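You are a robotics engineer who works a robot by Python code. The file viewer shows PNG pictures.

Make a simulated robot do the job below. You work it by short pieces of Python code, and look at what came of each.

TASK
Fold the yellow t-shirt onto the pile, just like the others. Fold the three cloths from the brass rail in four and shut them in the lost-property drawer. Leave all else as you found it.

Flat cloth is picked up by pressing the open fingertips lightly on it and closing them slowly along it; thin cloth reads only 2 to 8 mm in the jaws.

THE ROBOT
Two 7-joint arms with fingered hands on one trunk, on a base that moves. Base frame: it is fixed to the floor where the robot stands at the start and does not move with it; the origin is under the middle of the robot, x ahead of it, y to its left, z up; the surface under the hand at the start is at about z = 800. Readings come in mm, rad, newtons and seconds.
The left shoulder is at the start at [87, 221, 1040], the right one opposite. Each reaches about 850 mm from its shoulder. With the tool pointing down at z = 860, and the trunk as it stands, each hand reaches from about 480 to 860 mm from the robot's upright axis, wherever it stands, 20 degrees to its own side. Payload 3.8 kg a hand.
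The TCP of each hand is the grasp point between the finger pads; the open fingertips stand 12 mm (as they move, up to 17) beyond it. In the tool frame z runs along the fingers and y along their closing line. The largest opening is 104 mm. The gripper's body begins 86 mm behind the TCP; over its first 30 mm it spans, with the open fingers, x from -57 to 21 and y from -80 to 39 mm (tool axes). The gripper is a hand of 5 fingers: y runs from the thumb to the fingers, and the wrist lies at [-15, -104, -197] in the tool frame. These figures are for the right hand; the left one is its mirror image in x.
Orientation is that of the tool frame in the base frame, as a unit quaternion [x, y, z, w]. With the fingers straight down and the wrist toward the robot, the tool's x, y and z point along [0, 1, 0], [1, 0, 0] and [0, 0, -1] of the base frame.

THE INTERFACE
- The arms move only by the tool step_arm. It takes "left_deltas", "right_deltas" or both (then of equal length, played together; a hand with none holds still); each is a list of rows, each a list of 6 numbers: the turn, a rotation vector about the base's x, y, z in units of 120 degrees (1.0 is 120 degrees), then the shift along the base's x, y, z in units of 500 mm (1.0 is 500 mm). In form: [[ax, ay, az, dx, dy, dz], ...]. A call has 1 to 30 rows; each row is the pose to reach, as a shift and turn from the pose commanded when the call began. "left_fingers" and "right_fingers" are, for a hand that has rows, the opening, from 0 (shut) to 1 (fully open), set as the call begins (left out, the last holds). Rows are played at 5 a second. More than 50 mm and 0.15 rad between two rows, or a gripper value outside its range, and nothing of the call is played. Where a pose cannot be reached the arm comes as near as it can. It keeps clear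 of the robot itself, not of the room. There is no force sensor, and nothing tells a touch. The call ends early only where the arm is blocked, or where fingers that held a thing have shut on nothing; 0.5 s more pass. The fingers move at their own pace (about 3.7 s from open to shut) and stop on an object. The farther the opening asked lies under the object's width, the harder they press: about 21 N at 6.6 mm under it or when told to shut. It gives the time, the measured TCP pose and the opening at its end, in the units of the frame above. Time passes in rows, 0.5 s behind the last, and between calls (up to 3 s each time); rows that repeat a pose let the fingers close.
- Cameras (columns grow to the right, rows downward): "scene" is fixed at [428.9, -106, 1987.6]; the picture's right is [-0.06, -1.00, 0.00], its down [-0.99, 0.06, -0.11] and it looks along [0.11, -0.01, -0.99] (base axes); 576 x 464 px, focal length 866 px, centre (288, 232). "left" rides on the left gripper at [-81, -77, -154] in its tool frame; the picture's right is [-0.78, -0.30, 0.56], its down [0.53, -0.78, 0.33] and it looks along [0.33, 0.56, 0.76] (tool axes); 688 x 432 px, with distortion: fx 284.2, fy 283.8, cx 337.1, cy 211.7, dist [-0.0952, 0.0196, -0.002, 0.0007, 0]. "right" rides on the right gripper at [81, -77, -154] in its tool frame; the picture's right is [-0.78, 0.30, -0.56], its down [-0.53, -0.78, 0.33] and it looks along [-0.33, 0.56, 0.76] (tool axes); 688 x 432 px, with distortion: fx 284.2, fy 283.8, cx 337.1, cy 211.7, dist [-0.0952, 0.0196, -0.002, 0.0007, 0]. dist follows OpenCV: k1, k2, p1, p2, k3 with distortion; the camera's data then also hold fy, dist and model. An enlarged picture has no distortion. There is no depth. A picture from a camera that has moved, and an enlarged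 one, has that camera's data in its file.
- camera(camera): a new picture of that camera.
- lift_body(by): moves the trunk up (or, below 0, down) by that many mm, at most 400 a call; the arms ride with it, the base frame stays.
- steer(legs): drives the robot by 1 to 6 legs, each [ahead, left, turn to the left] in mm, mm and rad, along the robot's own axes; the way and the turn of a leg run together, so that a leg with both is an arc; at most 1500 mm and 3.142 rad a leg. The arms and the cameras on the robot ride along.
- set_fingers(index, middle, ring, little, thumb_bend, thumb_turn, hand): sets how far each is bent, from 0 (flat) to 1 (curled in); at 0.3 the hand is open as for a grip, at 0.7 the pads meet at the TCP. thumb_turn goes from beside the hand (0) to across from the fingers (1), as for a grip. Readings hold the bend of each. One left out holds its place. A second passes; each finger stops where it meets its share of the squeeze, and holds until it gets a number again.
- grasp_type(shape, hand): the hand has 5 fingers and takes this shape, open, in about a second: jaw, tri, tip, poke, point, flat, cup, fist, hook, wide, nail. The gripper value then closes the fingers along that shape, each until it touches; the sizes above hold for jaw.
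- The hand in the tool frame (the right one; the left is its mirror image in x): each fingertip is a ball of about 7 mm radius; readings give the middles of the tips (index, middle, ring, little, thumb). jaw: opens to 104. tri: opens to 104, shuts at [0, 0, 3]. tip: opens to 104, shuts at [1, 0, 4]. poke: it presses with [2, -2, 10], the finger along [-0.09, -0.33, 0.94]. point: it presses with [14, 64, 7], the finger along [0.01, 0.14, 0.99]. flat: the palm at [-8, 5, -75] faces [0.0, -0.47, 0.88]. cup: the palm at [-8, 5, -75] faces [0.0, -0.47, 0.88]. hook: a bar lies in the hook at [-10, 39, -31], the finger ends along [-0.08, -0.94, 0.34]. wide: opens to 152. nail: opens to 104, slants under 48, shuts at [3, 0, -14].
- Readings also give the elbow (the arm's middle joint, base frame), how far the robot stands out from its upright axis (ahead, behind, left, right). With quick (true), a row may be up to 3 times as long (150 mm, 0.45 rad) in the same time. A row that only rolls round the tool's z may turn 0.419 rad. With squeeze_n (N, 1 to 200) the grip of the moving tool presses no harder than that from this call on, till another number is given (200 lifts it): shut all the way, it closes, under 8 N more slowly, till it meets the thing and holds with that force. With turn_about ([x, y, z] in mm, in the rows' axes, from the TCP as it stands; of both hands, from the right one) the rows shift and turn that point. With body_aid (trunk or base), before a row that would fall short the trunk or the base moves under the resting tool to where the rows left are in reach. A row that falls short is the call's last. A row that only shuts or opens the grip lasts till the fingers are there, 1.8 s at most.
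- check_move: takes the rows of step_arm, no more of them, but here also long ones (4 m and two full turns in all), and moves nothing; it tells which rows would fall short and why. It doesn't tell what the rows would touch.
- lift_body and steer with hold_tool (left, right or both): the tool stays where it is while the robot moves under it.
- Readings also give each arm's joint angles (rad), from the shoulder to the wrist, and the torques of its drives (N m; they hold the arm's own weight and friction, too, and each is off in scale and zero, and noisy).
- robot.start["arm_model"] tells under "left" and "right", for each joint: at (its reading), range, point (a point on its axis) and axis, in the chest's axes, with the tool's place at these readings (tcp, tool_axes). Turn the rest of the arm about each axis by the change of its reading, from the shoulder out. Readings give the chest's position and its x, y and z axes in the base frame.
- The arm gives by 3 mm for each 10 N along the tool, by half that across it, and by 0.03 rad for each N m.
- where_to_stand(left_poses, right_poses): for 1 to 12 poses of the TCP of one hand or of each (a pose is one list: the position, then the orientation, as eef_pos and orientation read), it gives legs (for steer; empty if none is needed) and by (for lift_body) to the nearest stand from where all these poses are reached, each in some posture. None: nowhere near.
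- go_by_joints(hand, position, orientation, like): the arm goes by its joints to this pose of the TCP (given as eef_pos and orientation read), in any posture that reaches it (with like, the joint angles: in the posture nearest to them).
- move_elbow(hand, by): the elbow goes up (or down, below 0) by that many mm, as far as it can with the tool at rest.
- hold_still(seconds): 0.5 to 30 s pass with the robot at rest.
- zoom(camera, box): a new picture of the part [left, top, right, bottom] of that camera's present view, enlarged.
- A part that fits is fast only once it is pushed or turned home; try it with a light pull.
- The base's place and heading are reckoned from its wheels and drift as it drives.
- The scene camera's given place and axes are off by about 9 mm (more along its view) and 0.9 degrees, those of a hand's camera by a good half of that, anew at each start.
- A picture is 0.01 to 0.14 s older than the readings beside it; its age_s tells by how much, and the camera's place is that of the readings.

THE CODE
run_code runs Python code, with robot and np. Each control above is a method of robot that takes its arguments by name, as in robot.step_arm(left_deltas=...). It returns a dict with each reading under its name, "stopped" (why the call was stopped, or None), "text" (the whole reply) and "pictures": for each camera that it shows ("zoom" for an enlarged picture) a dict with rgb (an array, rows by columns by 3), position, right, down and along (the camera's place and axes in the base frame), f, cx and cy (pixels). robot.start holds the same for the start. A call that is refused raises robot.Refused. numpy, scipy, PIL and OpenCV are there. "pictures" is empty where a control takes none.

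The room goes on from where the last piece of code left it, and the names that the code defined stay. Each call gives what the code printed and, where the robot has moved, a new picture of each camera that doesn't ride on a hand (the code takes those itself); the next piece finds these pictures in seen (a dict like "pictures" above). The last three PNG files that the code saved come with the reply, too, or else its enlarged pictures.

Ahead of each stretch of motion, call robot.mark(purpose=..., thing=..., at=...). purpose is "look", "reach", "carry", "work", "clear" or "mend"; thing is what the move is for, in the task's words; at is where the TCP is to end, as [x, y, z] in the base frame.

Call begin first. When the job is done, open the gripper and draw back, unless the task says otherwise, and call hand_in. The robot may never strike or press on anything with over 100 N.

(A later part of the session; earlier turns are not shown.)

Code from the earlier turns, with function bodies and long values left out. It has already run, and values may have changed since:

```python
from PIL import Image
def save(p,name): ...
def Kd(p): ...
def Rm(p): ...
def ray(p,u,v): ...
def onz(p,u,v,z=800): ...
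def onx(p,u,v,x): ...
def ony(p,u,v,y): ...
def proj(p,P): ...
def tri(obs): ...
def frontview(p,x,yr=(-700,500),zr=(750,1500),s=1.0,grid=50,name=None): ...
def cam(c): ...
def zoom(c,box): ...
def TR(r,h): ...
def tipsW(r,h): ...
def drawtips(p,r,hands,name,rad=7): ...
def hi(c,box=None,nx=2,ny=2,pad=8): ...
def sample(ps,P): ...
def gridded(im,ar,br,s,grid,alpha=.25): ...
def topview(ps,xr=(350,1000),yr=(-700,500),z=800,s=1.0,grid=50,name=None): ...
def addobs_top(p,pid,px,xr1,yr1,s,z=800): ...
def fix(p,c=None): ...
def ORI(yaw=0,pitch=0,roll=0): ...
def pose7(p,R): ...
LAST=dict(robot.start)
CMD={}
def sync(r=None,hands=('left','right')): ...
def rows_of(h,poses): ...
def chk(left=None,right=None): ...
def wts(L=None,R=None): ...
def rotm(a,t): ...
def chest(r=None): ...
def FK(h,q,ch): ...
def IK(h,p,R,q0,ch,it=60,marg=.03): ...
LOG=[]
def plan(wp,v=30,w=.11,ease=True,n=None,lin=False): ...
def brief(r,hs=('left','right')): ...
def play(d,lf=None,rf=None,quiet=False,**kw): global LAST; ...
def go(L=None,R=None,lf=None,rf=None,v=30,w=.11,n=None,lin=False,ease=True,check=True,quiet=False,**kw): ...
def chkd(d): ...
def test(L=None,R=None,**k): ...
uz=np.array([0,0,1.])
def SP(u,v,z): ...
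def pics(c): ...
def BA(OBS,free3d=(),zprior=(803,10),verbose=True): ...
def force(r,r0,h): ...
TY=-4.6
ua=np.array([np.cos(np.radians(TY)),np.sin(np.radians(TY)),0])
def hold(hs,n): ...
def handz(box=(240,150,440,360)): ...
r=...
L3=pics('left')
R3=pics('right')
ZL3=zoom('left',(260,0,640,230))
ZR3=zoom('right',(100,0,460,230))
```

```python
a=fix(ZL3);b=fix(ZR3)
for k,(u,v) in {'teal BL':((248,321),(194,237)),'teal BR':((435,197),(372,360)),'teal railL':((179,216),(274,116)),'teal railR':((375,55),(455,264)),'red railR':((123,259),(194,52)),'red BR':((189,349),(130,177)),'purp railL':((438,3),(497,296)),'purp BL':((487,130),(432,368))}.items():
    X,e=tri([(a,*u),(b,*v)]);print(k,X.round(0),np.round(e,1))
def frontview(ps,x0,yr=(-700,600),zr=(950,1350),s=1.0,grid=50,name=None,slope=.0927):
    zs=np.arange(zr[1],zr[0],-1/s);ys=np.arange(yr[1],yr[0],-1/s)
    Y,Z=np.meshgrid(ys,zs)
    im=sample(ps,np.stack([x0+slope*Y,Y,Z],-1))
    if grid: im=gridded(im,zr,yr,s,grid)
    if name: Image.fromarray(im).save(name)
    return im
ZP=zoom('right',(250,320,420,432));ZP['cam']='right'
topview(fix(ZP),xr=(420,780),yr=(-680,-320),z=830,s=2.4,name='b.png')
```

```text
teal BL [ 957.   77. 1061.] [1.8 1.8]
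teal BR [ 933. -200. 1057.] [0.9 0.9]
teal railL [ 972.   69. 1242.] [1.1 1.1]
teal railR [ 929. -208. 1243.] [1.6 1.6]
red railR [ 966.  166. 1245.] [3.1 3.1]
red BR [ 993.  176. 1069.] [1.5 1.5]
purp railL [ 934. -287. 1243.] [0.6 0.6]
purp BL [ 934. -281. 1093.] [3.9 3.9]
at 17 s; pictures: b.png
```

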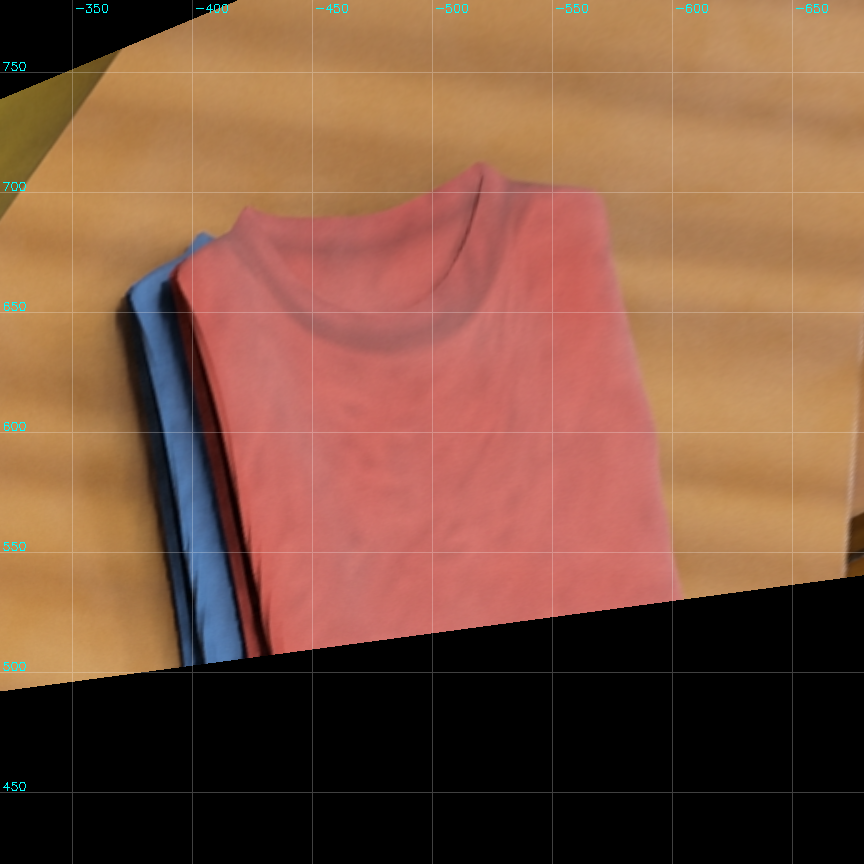

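```python
robot.mark(purpose='work',thing='yellow t-shirt',at=[float(v) for v in SP(385,-147,822)])
r=go(L=[(SP(-58,148,1115),ORI(TY,22))],R=[(SP(-58,-147,1109),ORI(TY,22))],v=28)
def steer(legs,**kw):
    global LAST
    r=robot.steer(legs=legs,**kw);LAST=r;LOG.append(r['text']);sync(r)
    print('steer',r['stopped'],r['robot x, y, heading'],r['left_eef_pos'],r['right_eef_pos'],r['stands out']);return r
Image.fromarray(np.hstack([cam('left')['rgb'],cam('right')['rgb']])).save('a.png')
r=steer([[115,0,0]])
Image.fromarray(np.hstack([cam('left')['rgb'],cam('right')['rgb']])).save('b.png')
for p in (0,10,20):
    test([(SP(220,148,990),ORI(TY,15)),(SP(350,148,860),ORI(TY,p)),(SP(390,148,830),ORI(TY,p))],[(SP(220,-147,984),ORI(TY,15)),(SP(350,-147,854),ORI(TY,p)),(SP(390,-147,824),ORI(TY,p))])
```

```text
t=19.6
 left [ 436.   163.3 1115.2] err [-0.3 -0.3  0.2] rot 0.003 w 0.0
 right [ 411.9 -129.9 1110.1] err [-0.7  0.6  1.1] rot 0.002 w 0.0
steer None [116.3, 0.4, -0.003] [550.2, 163.9, 1114.7] [526.4, -129.6, 1109.6] [470.0, 350.0, 540.0, 510.0]
17 rows: right hand would fall short: row 16, 17 (row 16: joint 1, 2 at its end (1 is at the shoulder); short by 13.0 mm and 0.0 rad; another posture of the arm reaches the last pose; with body_aid the robot looks for a place from which the rows are in reach)
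17 rows: every row is in reach
17 rows: every row is in reach
at 22 s; pictures: scene, a.png, b.png
```

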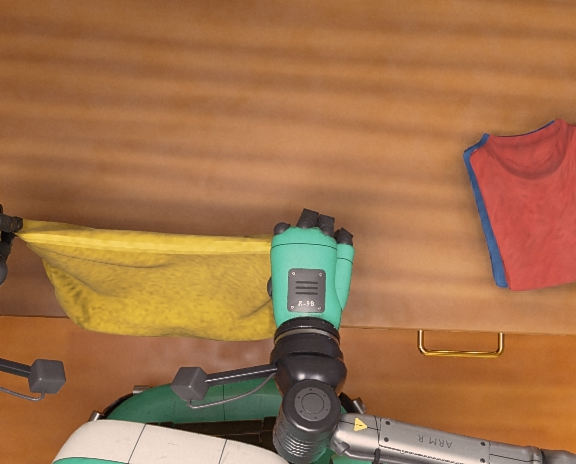

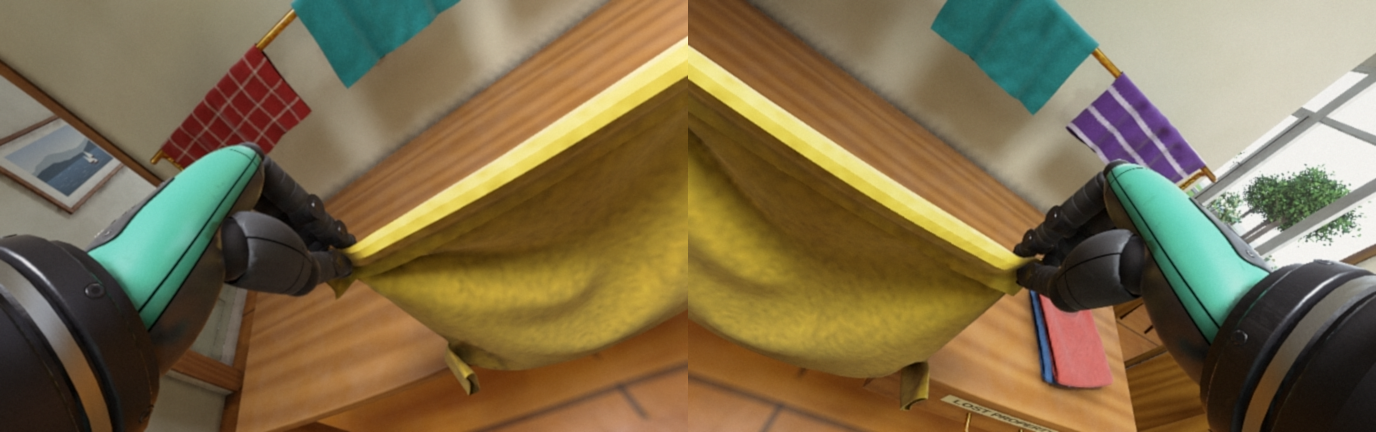

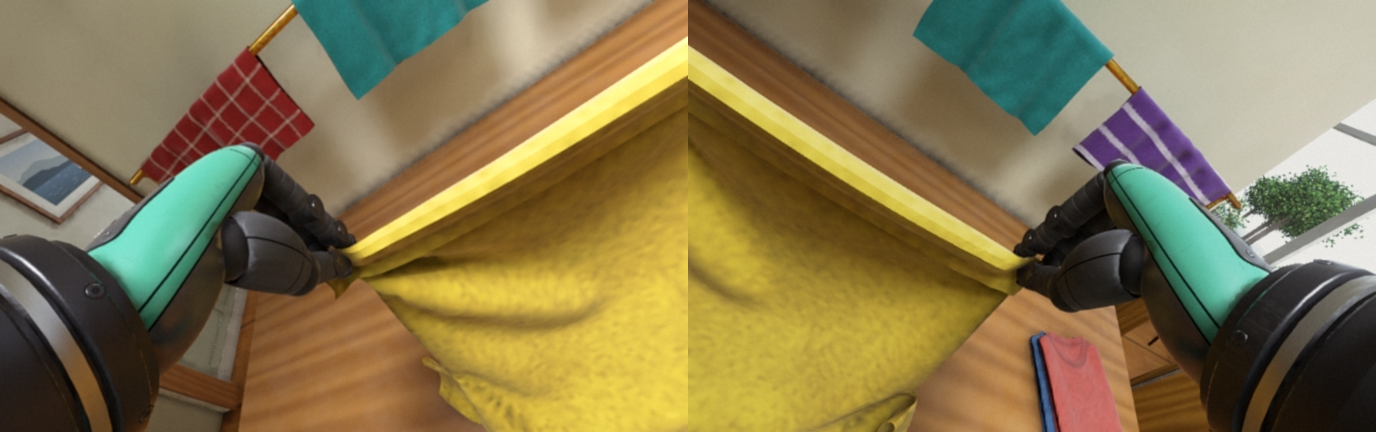

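```python
L4=pics('left');R4=pics('right');LH4=hi('left');RH4=hi('right')
r=go(L=[(SP(220,148,985),ORI(TY,16)),(SP(330,148,872),ORI(TY,12)),(SP(385,148,838),ORI(TY,10))],R=[(SP(220,-147,979),ORI(TY,16)),(SP(330,-147,866),ORI(TY,12)),(SP(385,-147,832),ORI(TY,10))],v=25)
print(r['left_joint angles'],r['right_joint angles'],r['left_elbow'],r['right_elbow'],r['chest position'])
def scene(xr=(380,940),yr=(-330,290),s=1.6,name='a.png',z=805,nx=2):
    global SH
    SH=fix(hi('scene',nx=nx,ny=nx));return topview(SH,xr=xr,yr=yr,z=z,s=s,name=name)
scene();Image.fromarray(handz()).save('b.png')
```

```text
t=27.8
 left [876.7 127.8 838.6] err [-1.1 -0.2  0.6] rot 0.003 w 0.0
 right [ 853.6 -165.7  831.7] err [-0.6  0.3 -0.3] rot 0.006 w 0.0
[1.588, 0.48, -1.21, 1.204, 0.782, -1.03, 0.686] [-1.065, 2.56, 1.129, 1.379, 1.035, -0.836, 1.206] [465.9, 332.0, 979.8] [457.1, -359.0, 1086.0] [163.1, -0.2, 1050.2]
at 28 s; pictures: scene, a.png, b.png
```

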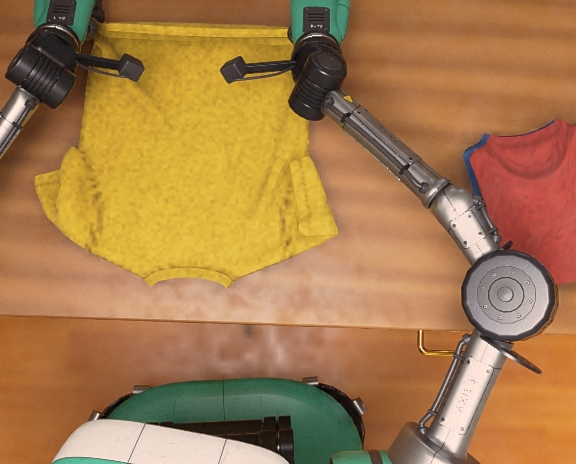

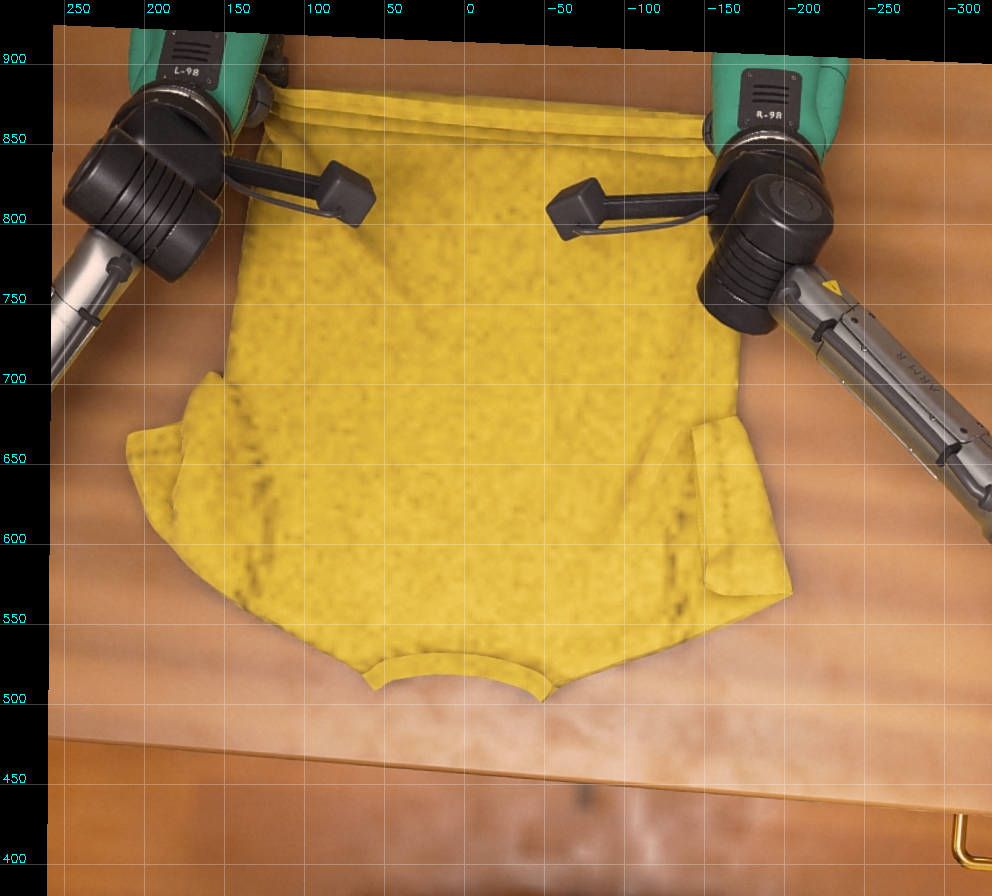

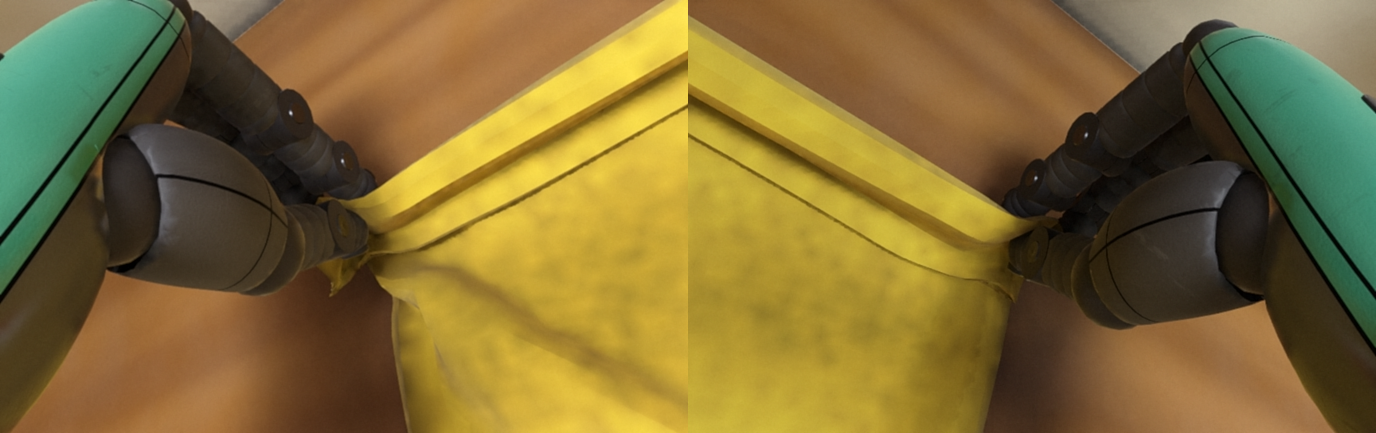

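```python
robot.mark(purpose='clear',thing='yellow t-shirt',at=[float(v) for v in SP(392,-147,832)])
r=go(L=[(SP(392,148,838),ORI(TY,12))],R=[(SP(392,-147,832),ORI(TY,12))],lf=.45,rf=.45,n=8)
scene();Image.fromarray(handz((220,130,480,380))).save('b.png')
```

```text
t=30.0
 left [883.5 127.1 837.8] err [-1.3 -0.4 -0.2] rot 0.004 w 47.0
 right [ 860.1 -166.5  832.2] err [-1.   0.1  0.2] rot 0.005 w 45.6
at 30 s; pictures: scene, a.png, b.png
```

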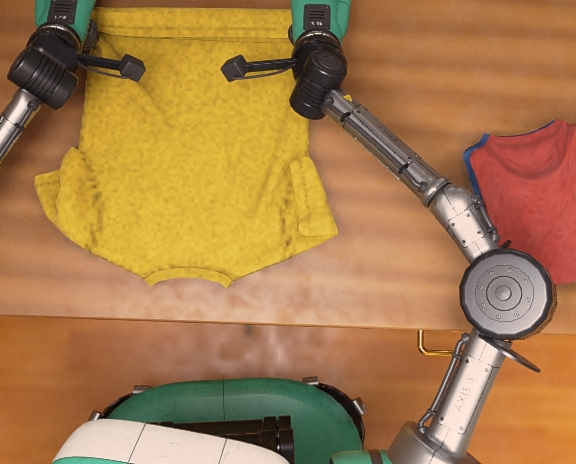

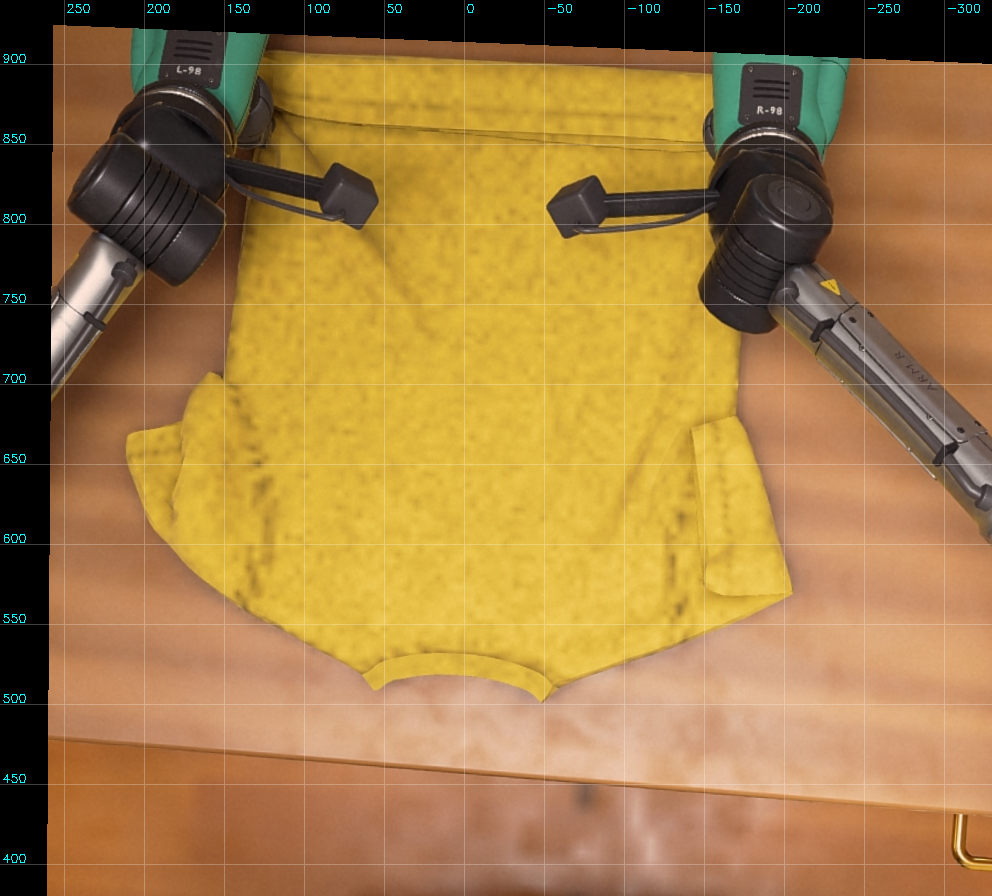

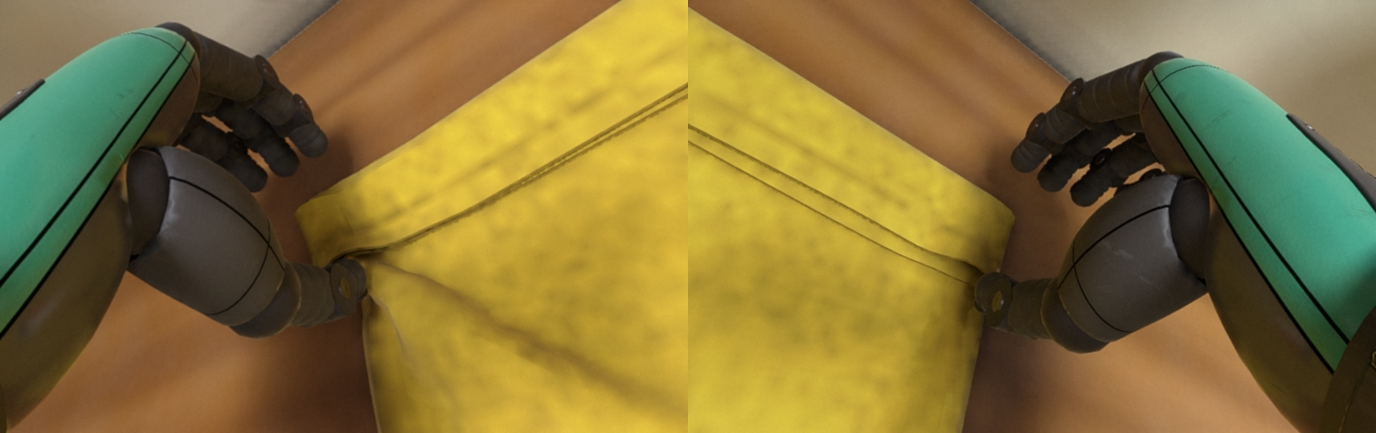

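```python
Image.fromarray(handz((300,255,410,345))).save('a.png')
LH5=hi('left',box=(200,0,688,432));RH5=hi('right',box=(0,0,488,432))
A=topview(fix(LH5),xr=(740,980),yr=(-20,220),z=808,s=2.8,grid=20);B=topview(fix(RH5),xr=(740,980),yr=(-260,-20),z=808,s=2.8,grid=20)
Image.fromarray(np.hstack([A,B])).save('b.png')
print(tipsW(LAST,'left').round(0),tipsW(LAST,'right').round(0))
```

```text
[[914. 119. 841.]
 [916. 135. 840.]
 [916. 152. 843.]
 [916. 167. 857.]
 [854. 130. 828.]] [[ 891. -163.  834.]
 [ 890. -180.  834.]
 [ 888. -197.  839.]
 [ 886. -211.  850.]
 [ 830. -165.  823.]]
at 30 s; pictures: a.png, b.png
```

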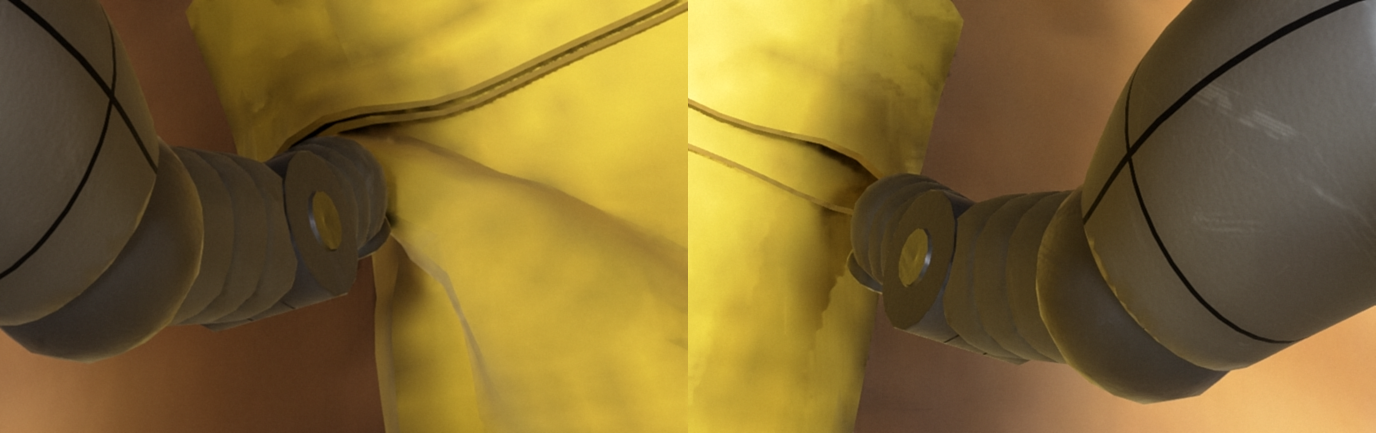

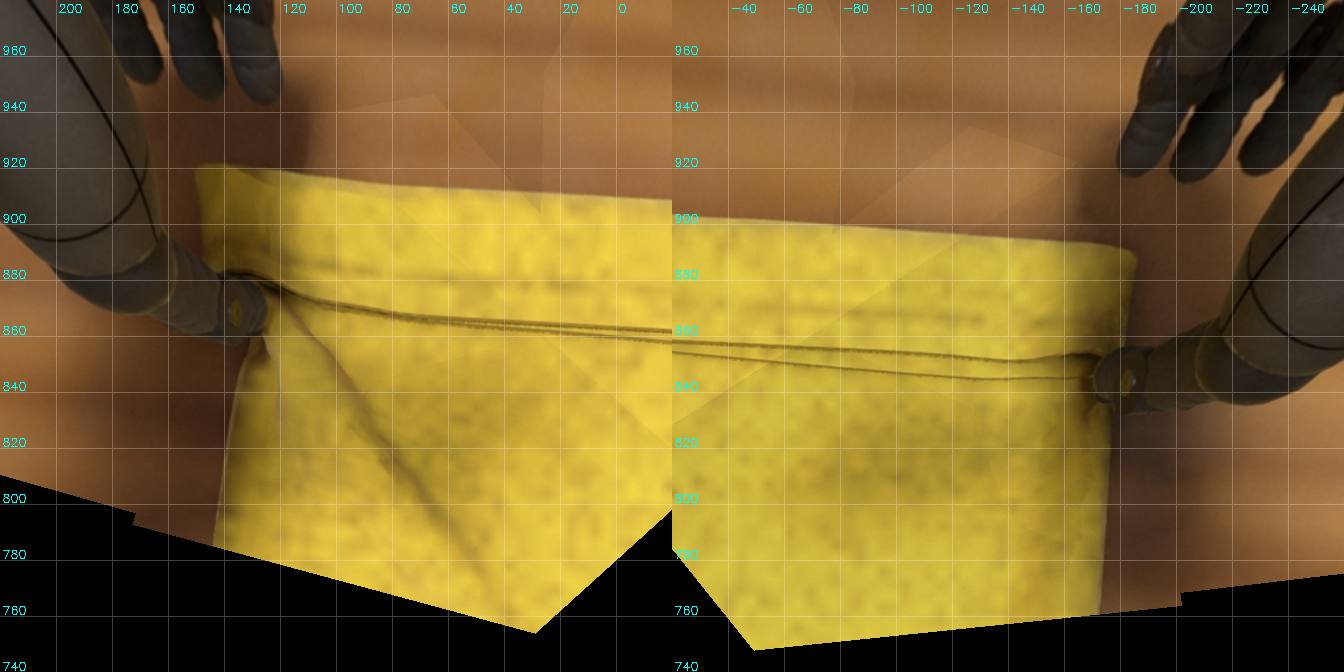

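```python
def at_tip(P,R,tip): return np.array(P)-R.apply(tip)
THUMB=np.array([0,-30.7,3.3])
tl=tipsW(LAST,'left')[4];tr=tipsW(LAST,'right')[4]
def stroke(seq):
    return ([(at_tip(tl+du*ua+dz*uz,ORI(TY,p),THUMB),ORI(TY,p)) for du,dz,p in seq],[(at_tip(tr+du*ua+dz*uz,ORI(TY,p),THUMB),ORI(TY,p)) for du,dz,p in seq])
test(*stroke([(45,3,25)]));test(*stroke([(45,3,25),(100,0,40)]));test(*stroke([(45,3,25),(90,0,45)]))
print(LAST['right_joint angles'],LAST['right_elbow'])
```

```text
4 rows: right hand would fall short: row 4 (row 4: joint 1, 2 at its end (1 is at the shoulder); short by 6.0 mm and 0.035 rad; another posture of the arm reaches the last pose; with body_aid the robot looks for a place from which the rows are in reach)
6 rows: right hand would fall short: row 3, 4, 5, 6 (row 3: joint 1, 2 at its end (1 is at the shoulder); short by 10.0 mm and 0.052 rad; another posture of the arm reaches the last pose; with body_aid the robot looks for a place from which the rows are in reach)
7 rows: right hand would fall short: row 3, 4, 5, 6, 7 (row 3: joint 1, 2 at its end (1 is at the shoulder); short by 8.0 mm and 0.052 rad; another posture of the arm reaches the last pose; with body_aid the robot looks for a place from which the rows are in reach)
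[-1.068, 2.567, 1.122, 1.367, 1.002, -0.819, 1.229] [457.9, -357.1, 1085.1]
at 30 s; pictures: scene
```

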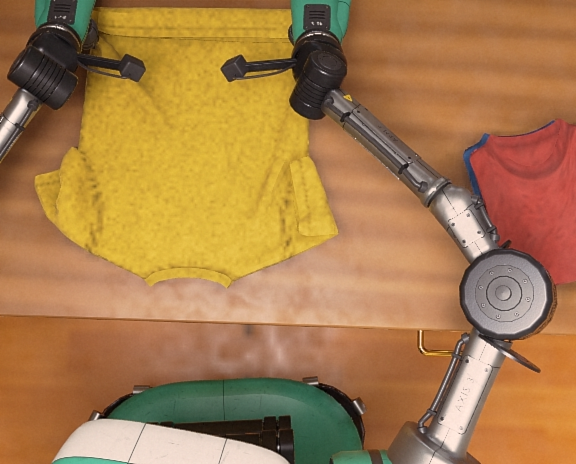

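```python
robot.mark(purpose='work',thing='yellow t-shirt',at=[float(v) for v in SP(452,-147,832)])
r=steer([[55,-4,0]])
scene();Image.fromarray(handz((220,130,480,380))).save('b.png')
```

```text
steer None [167.5, -5.6, 0.0] [937.8, 123.2, 837.0] [914.5, -170.3, 831.1] [830.0, 320.0, 410.0, 440.0]
at 32 s; pictures: scene, a.png, b.png
```

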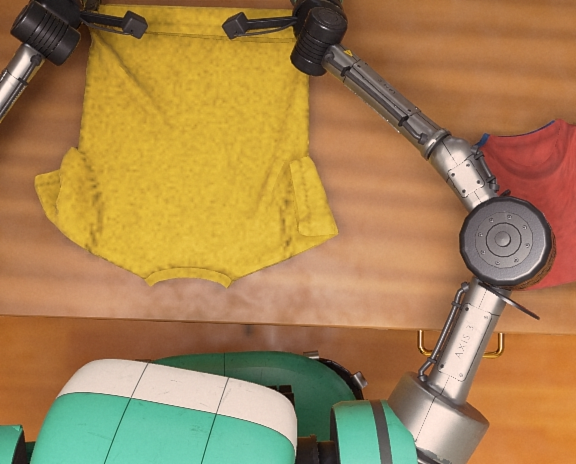

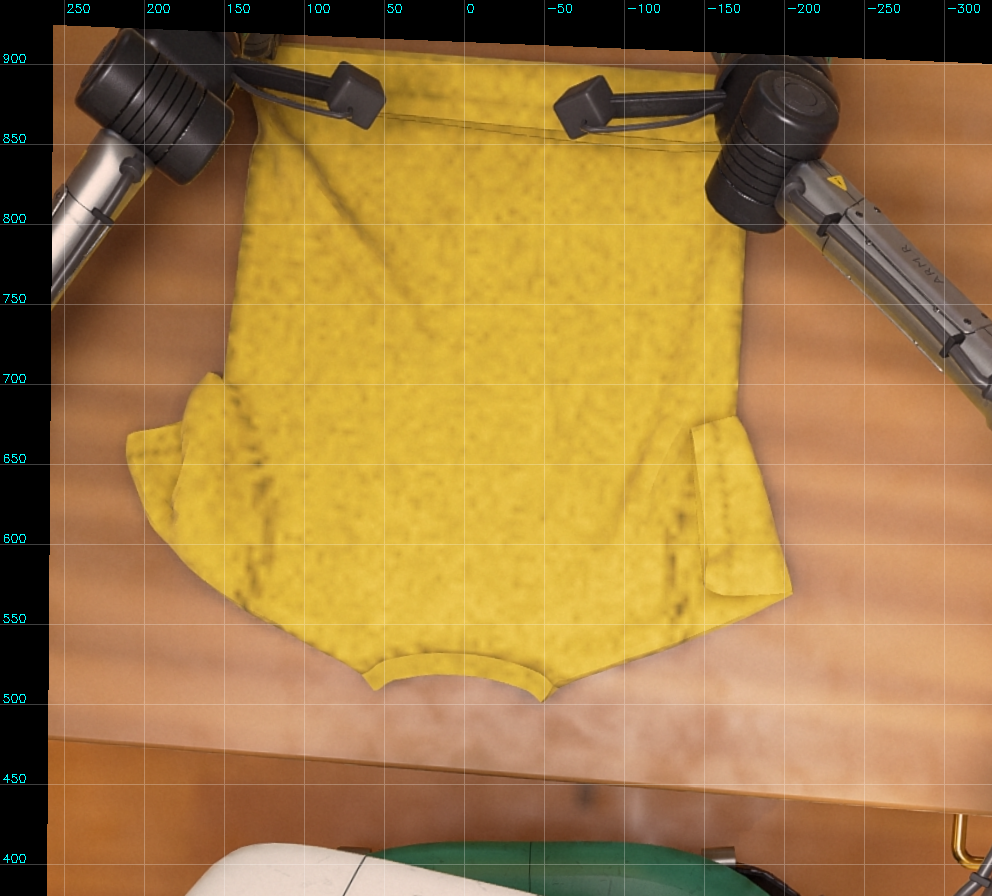

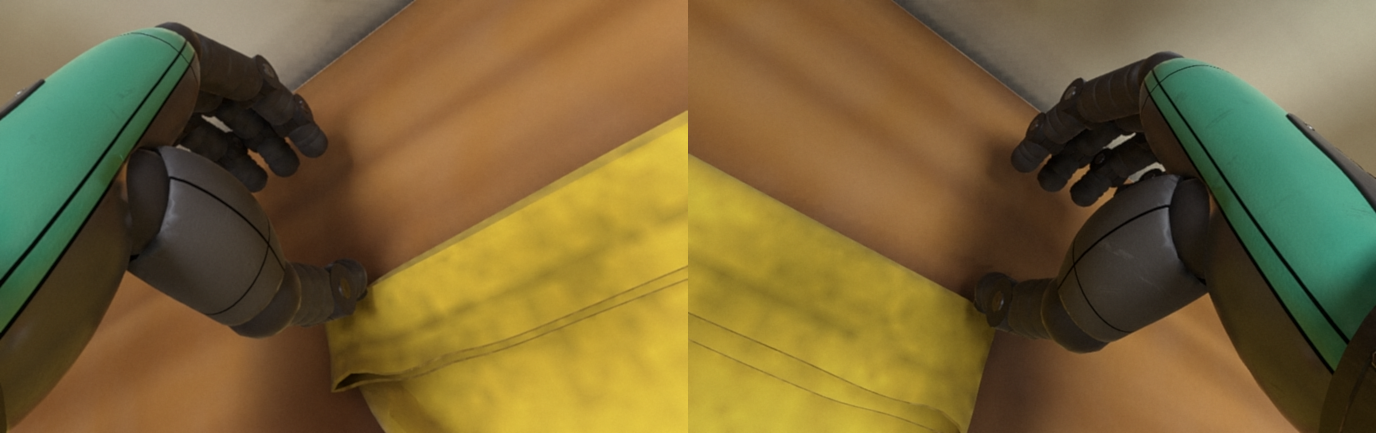

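```python
def handtop(xr,yr,z=806,s=2.5,grid=20,hs=('left','right'),name='a.png',n=2):
    global HT
    HT={h:fix(hi(h,nx=n,ny=n)) for h in hs}
    ims=[topview(HT[h],xr=xr,yr=yr[i] if isinstance(yr[0],(tuple,list)) else yr,z=z,s=s,grid=grid) for i,h in enumerate(hs)]
    Image.fromarray(np.hstack(ims)).save(name)
handtop((760,1000),[(-40,200),(-240,0)],z=807,s=2.8)
print(CMD['left'][0],CMD['right'][0])
```

```text
[937.8 123.2 837. ] [ 914.5 -170.3  831.1]
at 32 s; pictures: a.png
```

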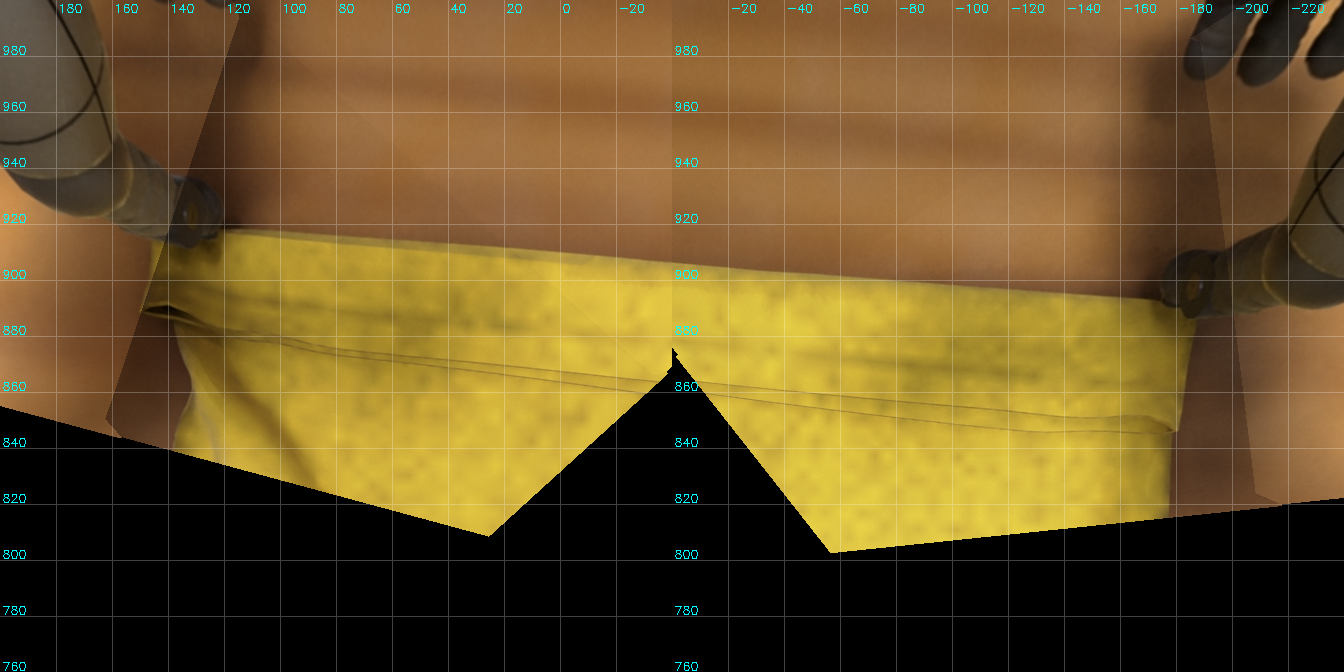

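```python
def errz(r,h): return r[h+'_eef_pos'][2]-CMD[h][0][2]
def settle(hs,want=3.5,lo=2.0,hi_=6.5,step=3.5,tries=3):
    """adjust the press so each hand is held off its aim by about `want` mm"""
    r=LAST
    for _ in range(tries):
        mv={}
        for h in hs:
            e=errz(r,h)
            if e<lo: mv[h]=-(step if e<1.0 else want-e)
            elif e>hi_: mv[h]=e-want
        if not mv: break
        r=play({h:[(CMD[h][0]+uz*dz,CMD[h][1])] for h,dz in mv.items()},quiet=True)
    brief(r,hs);return r
robot.mark(purpose='reach',thing='yellow t-shirt',at=[848,-152,811])
PL=np.array([878,110,0.]);PR=np.array([848,-152,0.])
r=go(L=[(np.array([915,117,848.]),ORI(TY,10)),(PL+uz*842,ORI(TY,8)),(PL+uz*838,ORI(TY,8))],R=[(np.array([888,-162,842.]),ORI(TY,10)),(PR+uz*836,ORI(TY,8)),(PR+uz*832,ORI(TY,8))],lf=.12,rf=.12,v=15)
r0=r
r=go(L=[(PL+uz*817,ORI(TY,8))],R=[(PR+uz*811,ORI(TY,8))],v=10)
r=settle(['left','right'])
for h in('left','right'): print(h,force(r,r0,h).round(1),r[h+'_fingertips'])
Image.fromarray(handz((260,170,440,350))).save('b.png')
```

```text
t=33.3
 left [877.  110.  838.4] err [-1.   0.   0.4] rot 0.004 w 12.2
 right [ 847.  -151.9  832.5] err [-1.   0.1  0.5] rot 0.002 w 11.8
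t=34.4
 left [877.4 110.  819.7] err [-0.6  0.   2.7] rot 0.004 w 12.4
 right [ 847.5 -151.8  812.4] err [-0.5  0.2  1.4] rot 0.002 w 11.8
t=35.0
 left [876.9 110.2 820. ] err [-1.1  0.2  3. ] rot 0.004 w 10.9
 right [ 846.7 -151.6  812.1] err [-1.3  0.4  3.2] rot 0.002 w 11.8
left [1.2 0.1 3.6] [[-5.9, 12.2, 4.6], [11.1, 13.1, 3.6], [27.7, 14.5, 1.2], [43.2, 15.4, -12.0], [0.4, -12.6, 2.9]]
right [-0.1 -0.2  3.7] [[5.4, 12.7, 4.0], [-11.0, 13.0, 3.3], [-28.0, 14.3, 0.1], [-43.3, 15.4, -12.7], [-0.4, -13.4, 2.9]]
at 35 s; pictures: scene, b.png
```

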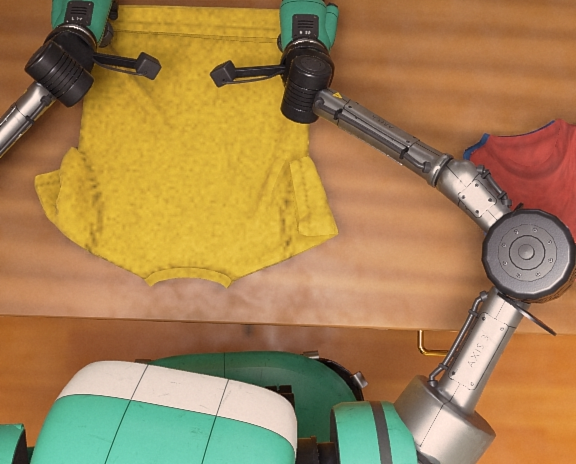

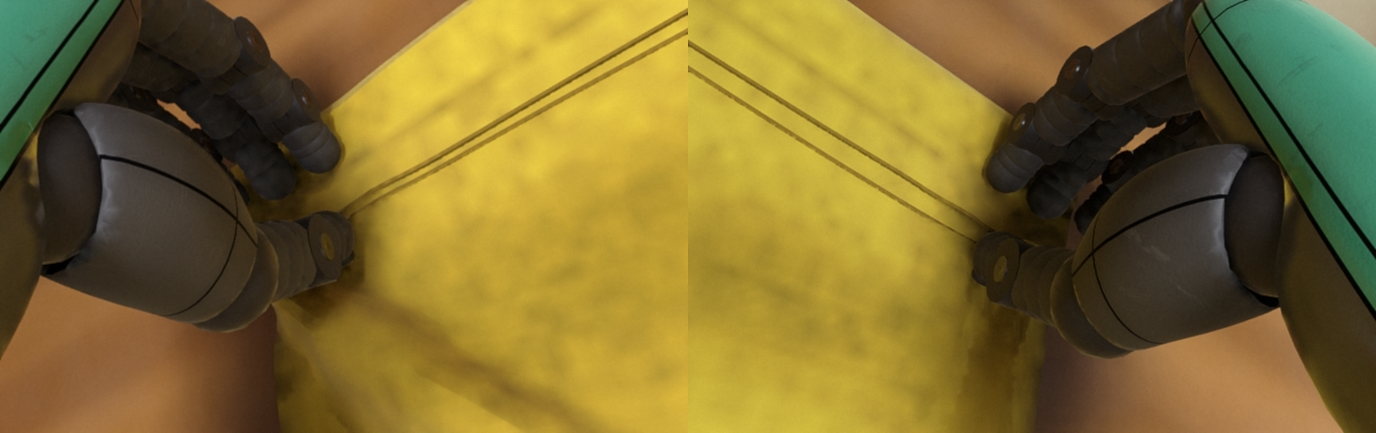

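```python
robot.mark(purpose='work',thing='yellow t-shirt',at=[882,-155,808])
d={}
N=12
for h in ('left','right'):
    p0=CMD[h][0];d[h]=[]
    for i in range(1,N+1):
        du=min(34,34*i/11);pit=np.interp(i,[0,1,3,N],[8,3,1.5,0.5])
        d[h].append((p0+ua*du-uz*np.interp(i,[0,3,N],[0,1.5,2]),ORI(TY,pit)))
print(chkd(d))
r=play(d,lf=.76,rf=.76)
scene();Image.fromarray(handz((220,110,480,380))).save('b.png')
```

```text
right hand would fall short: row 11, 12 (row 11: joint 1, 2 at its end (1 is at the shoulder); short by 4.0 mm and 0.0 rad; another posture of the arm reaches the last pose; with body_aid the robot looks for a place from which the rows are in reach)
t=37.7
 left [910.2 107.2 817.5] err [-1.7 -0.1  2.5] rot 0.006 w 78.3
 right [ 876.5 -155.3  810.2] err [-5.4 -0.6  3.3] rot 0.007 w 80.1
at 38 s; pictures: scene, a.png, b.png
```

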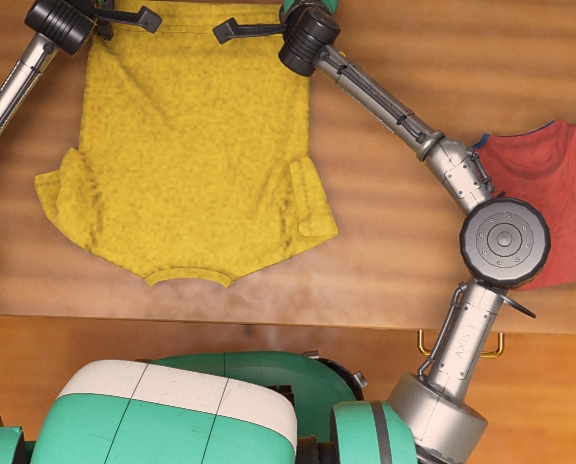

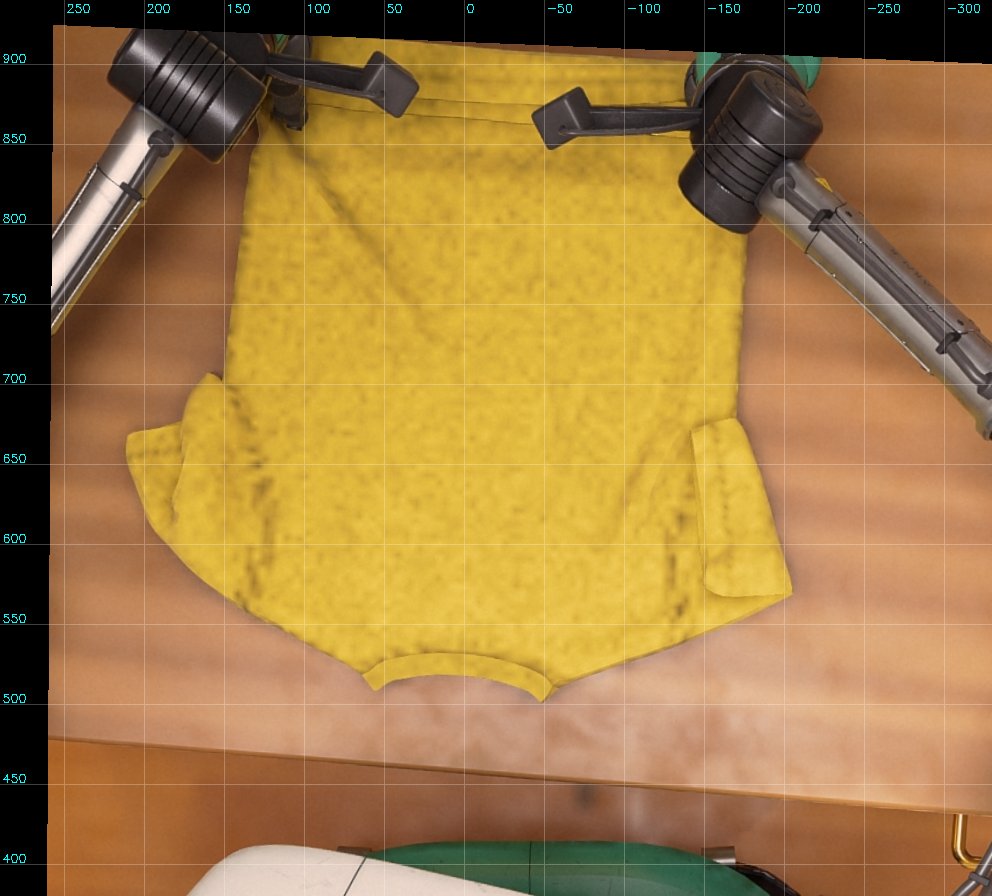

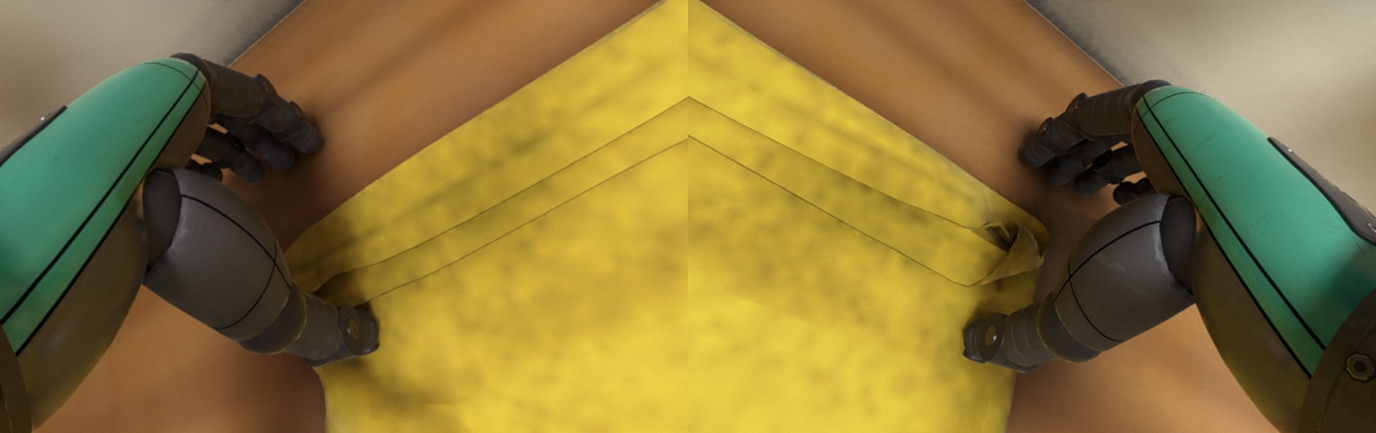

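```python
handtop((780,1000),[(-20,200),(-240,-20)],z=807,s=3,n=3)
Image.fromarray(handz((290,215,420,330))).save('b.png')
print(tipsW(LAST,'left').round(0),tipsW(LAST,'right').round(0))
```

```text
[[956.  98. 814.]
 [958. 114. 814.]
 [959. 132. 818.]
 [961. 147. 833.]
 [864. 111. 814.]] [[ 924. -153.  807.]
 [ 922. -170.  807.]
 [ 921. -187.  811.]
 [ 919. -201.  825.]
 [ 830. -151.  805.]]
at 38 s; pictures: a.png, b.png
```

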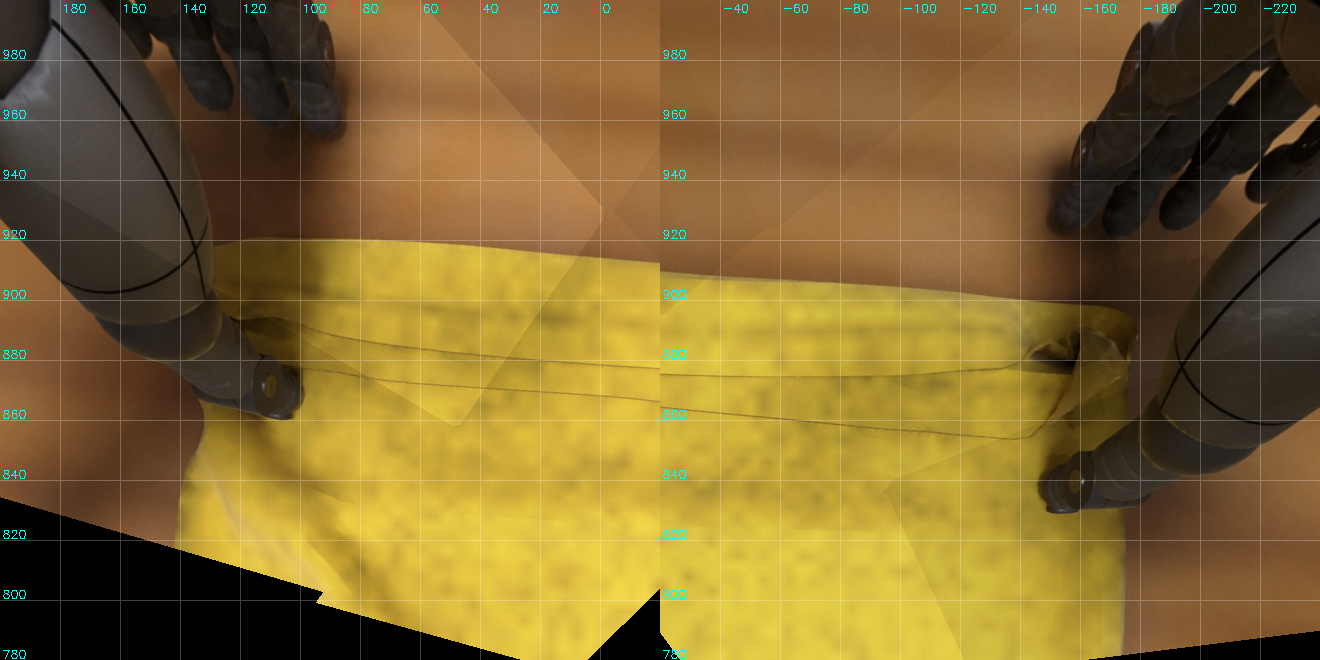

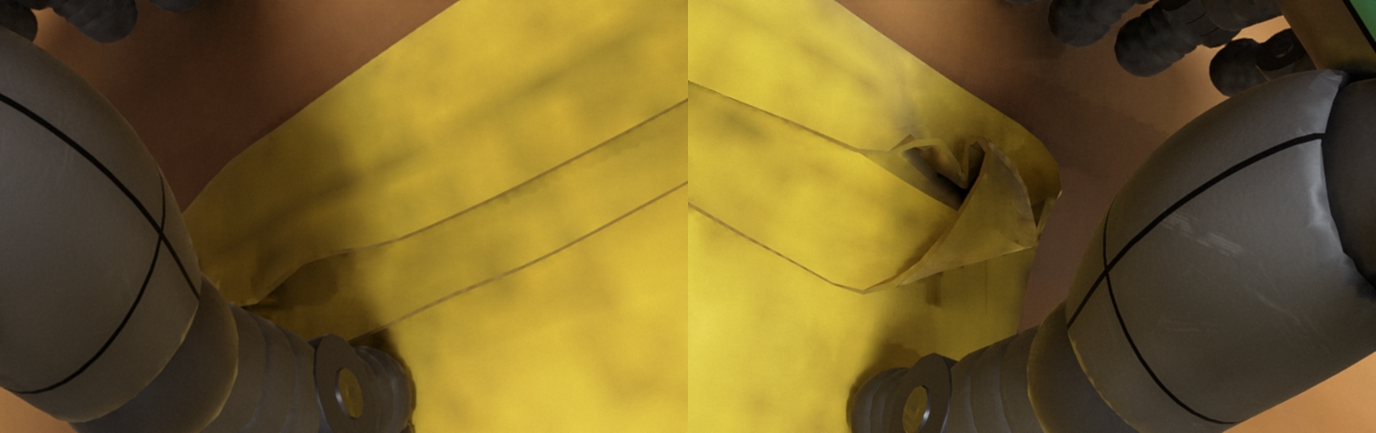

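```python
ZA={h:fix(zoom(h,(290,215,420,330) if h=='left' else (300,215,430,330)),h) for h in ('left','right')}
robot.mark(purpose='mend',thing='yellow t-shirt',at=[872,-160,815])
r=go(L=[(np.array([905,108,838.]),ORI(TY,4)),(np.array([880,125,850.]),ORI(TY,8))],R=[(np.array([872,-155,830.]),ORI(TY,4)),(np.array([855,-160,843.]),ORI(TY,8))],lf=.4,rf=.4,v=10)
ZB={h:fix(zoom(h,(280,190,420,320) if h=='left' else (260,190,400,320)),h) for h in ('left','right')}
Image.fromarray(np.vstack([np.hstack([ZA['left']['rgb'],ZA['right']['rgb']]),np.hstack([ZB['left']['rgb'],ZB['right']['rgb']])])).save('b.png')
handtop((780,1000),[(-20,200),(-240,-20)],z=807,s=3,n=3)
```

```text
t=39.9
 left [879.5 125.  851. ] err [-0.5  0.   1. ] rot 0.002 w 42.5
 right [ 850.4 -161.1  844.3] err [-4.6 -1.1  1.3] rot 0.010 w 41.5
at 40 s; pictures: scene, b.png, a.png
```

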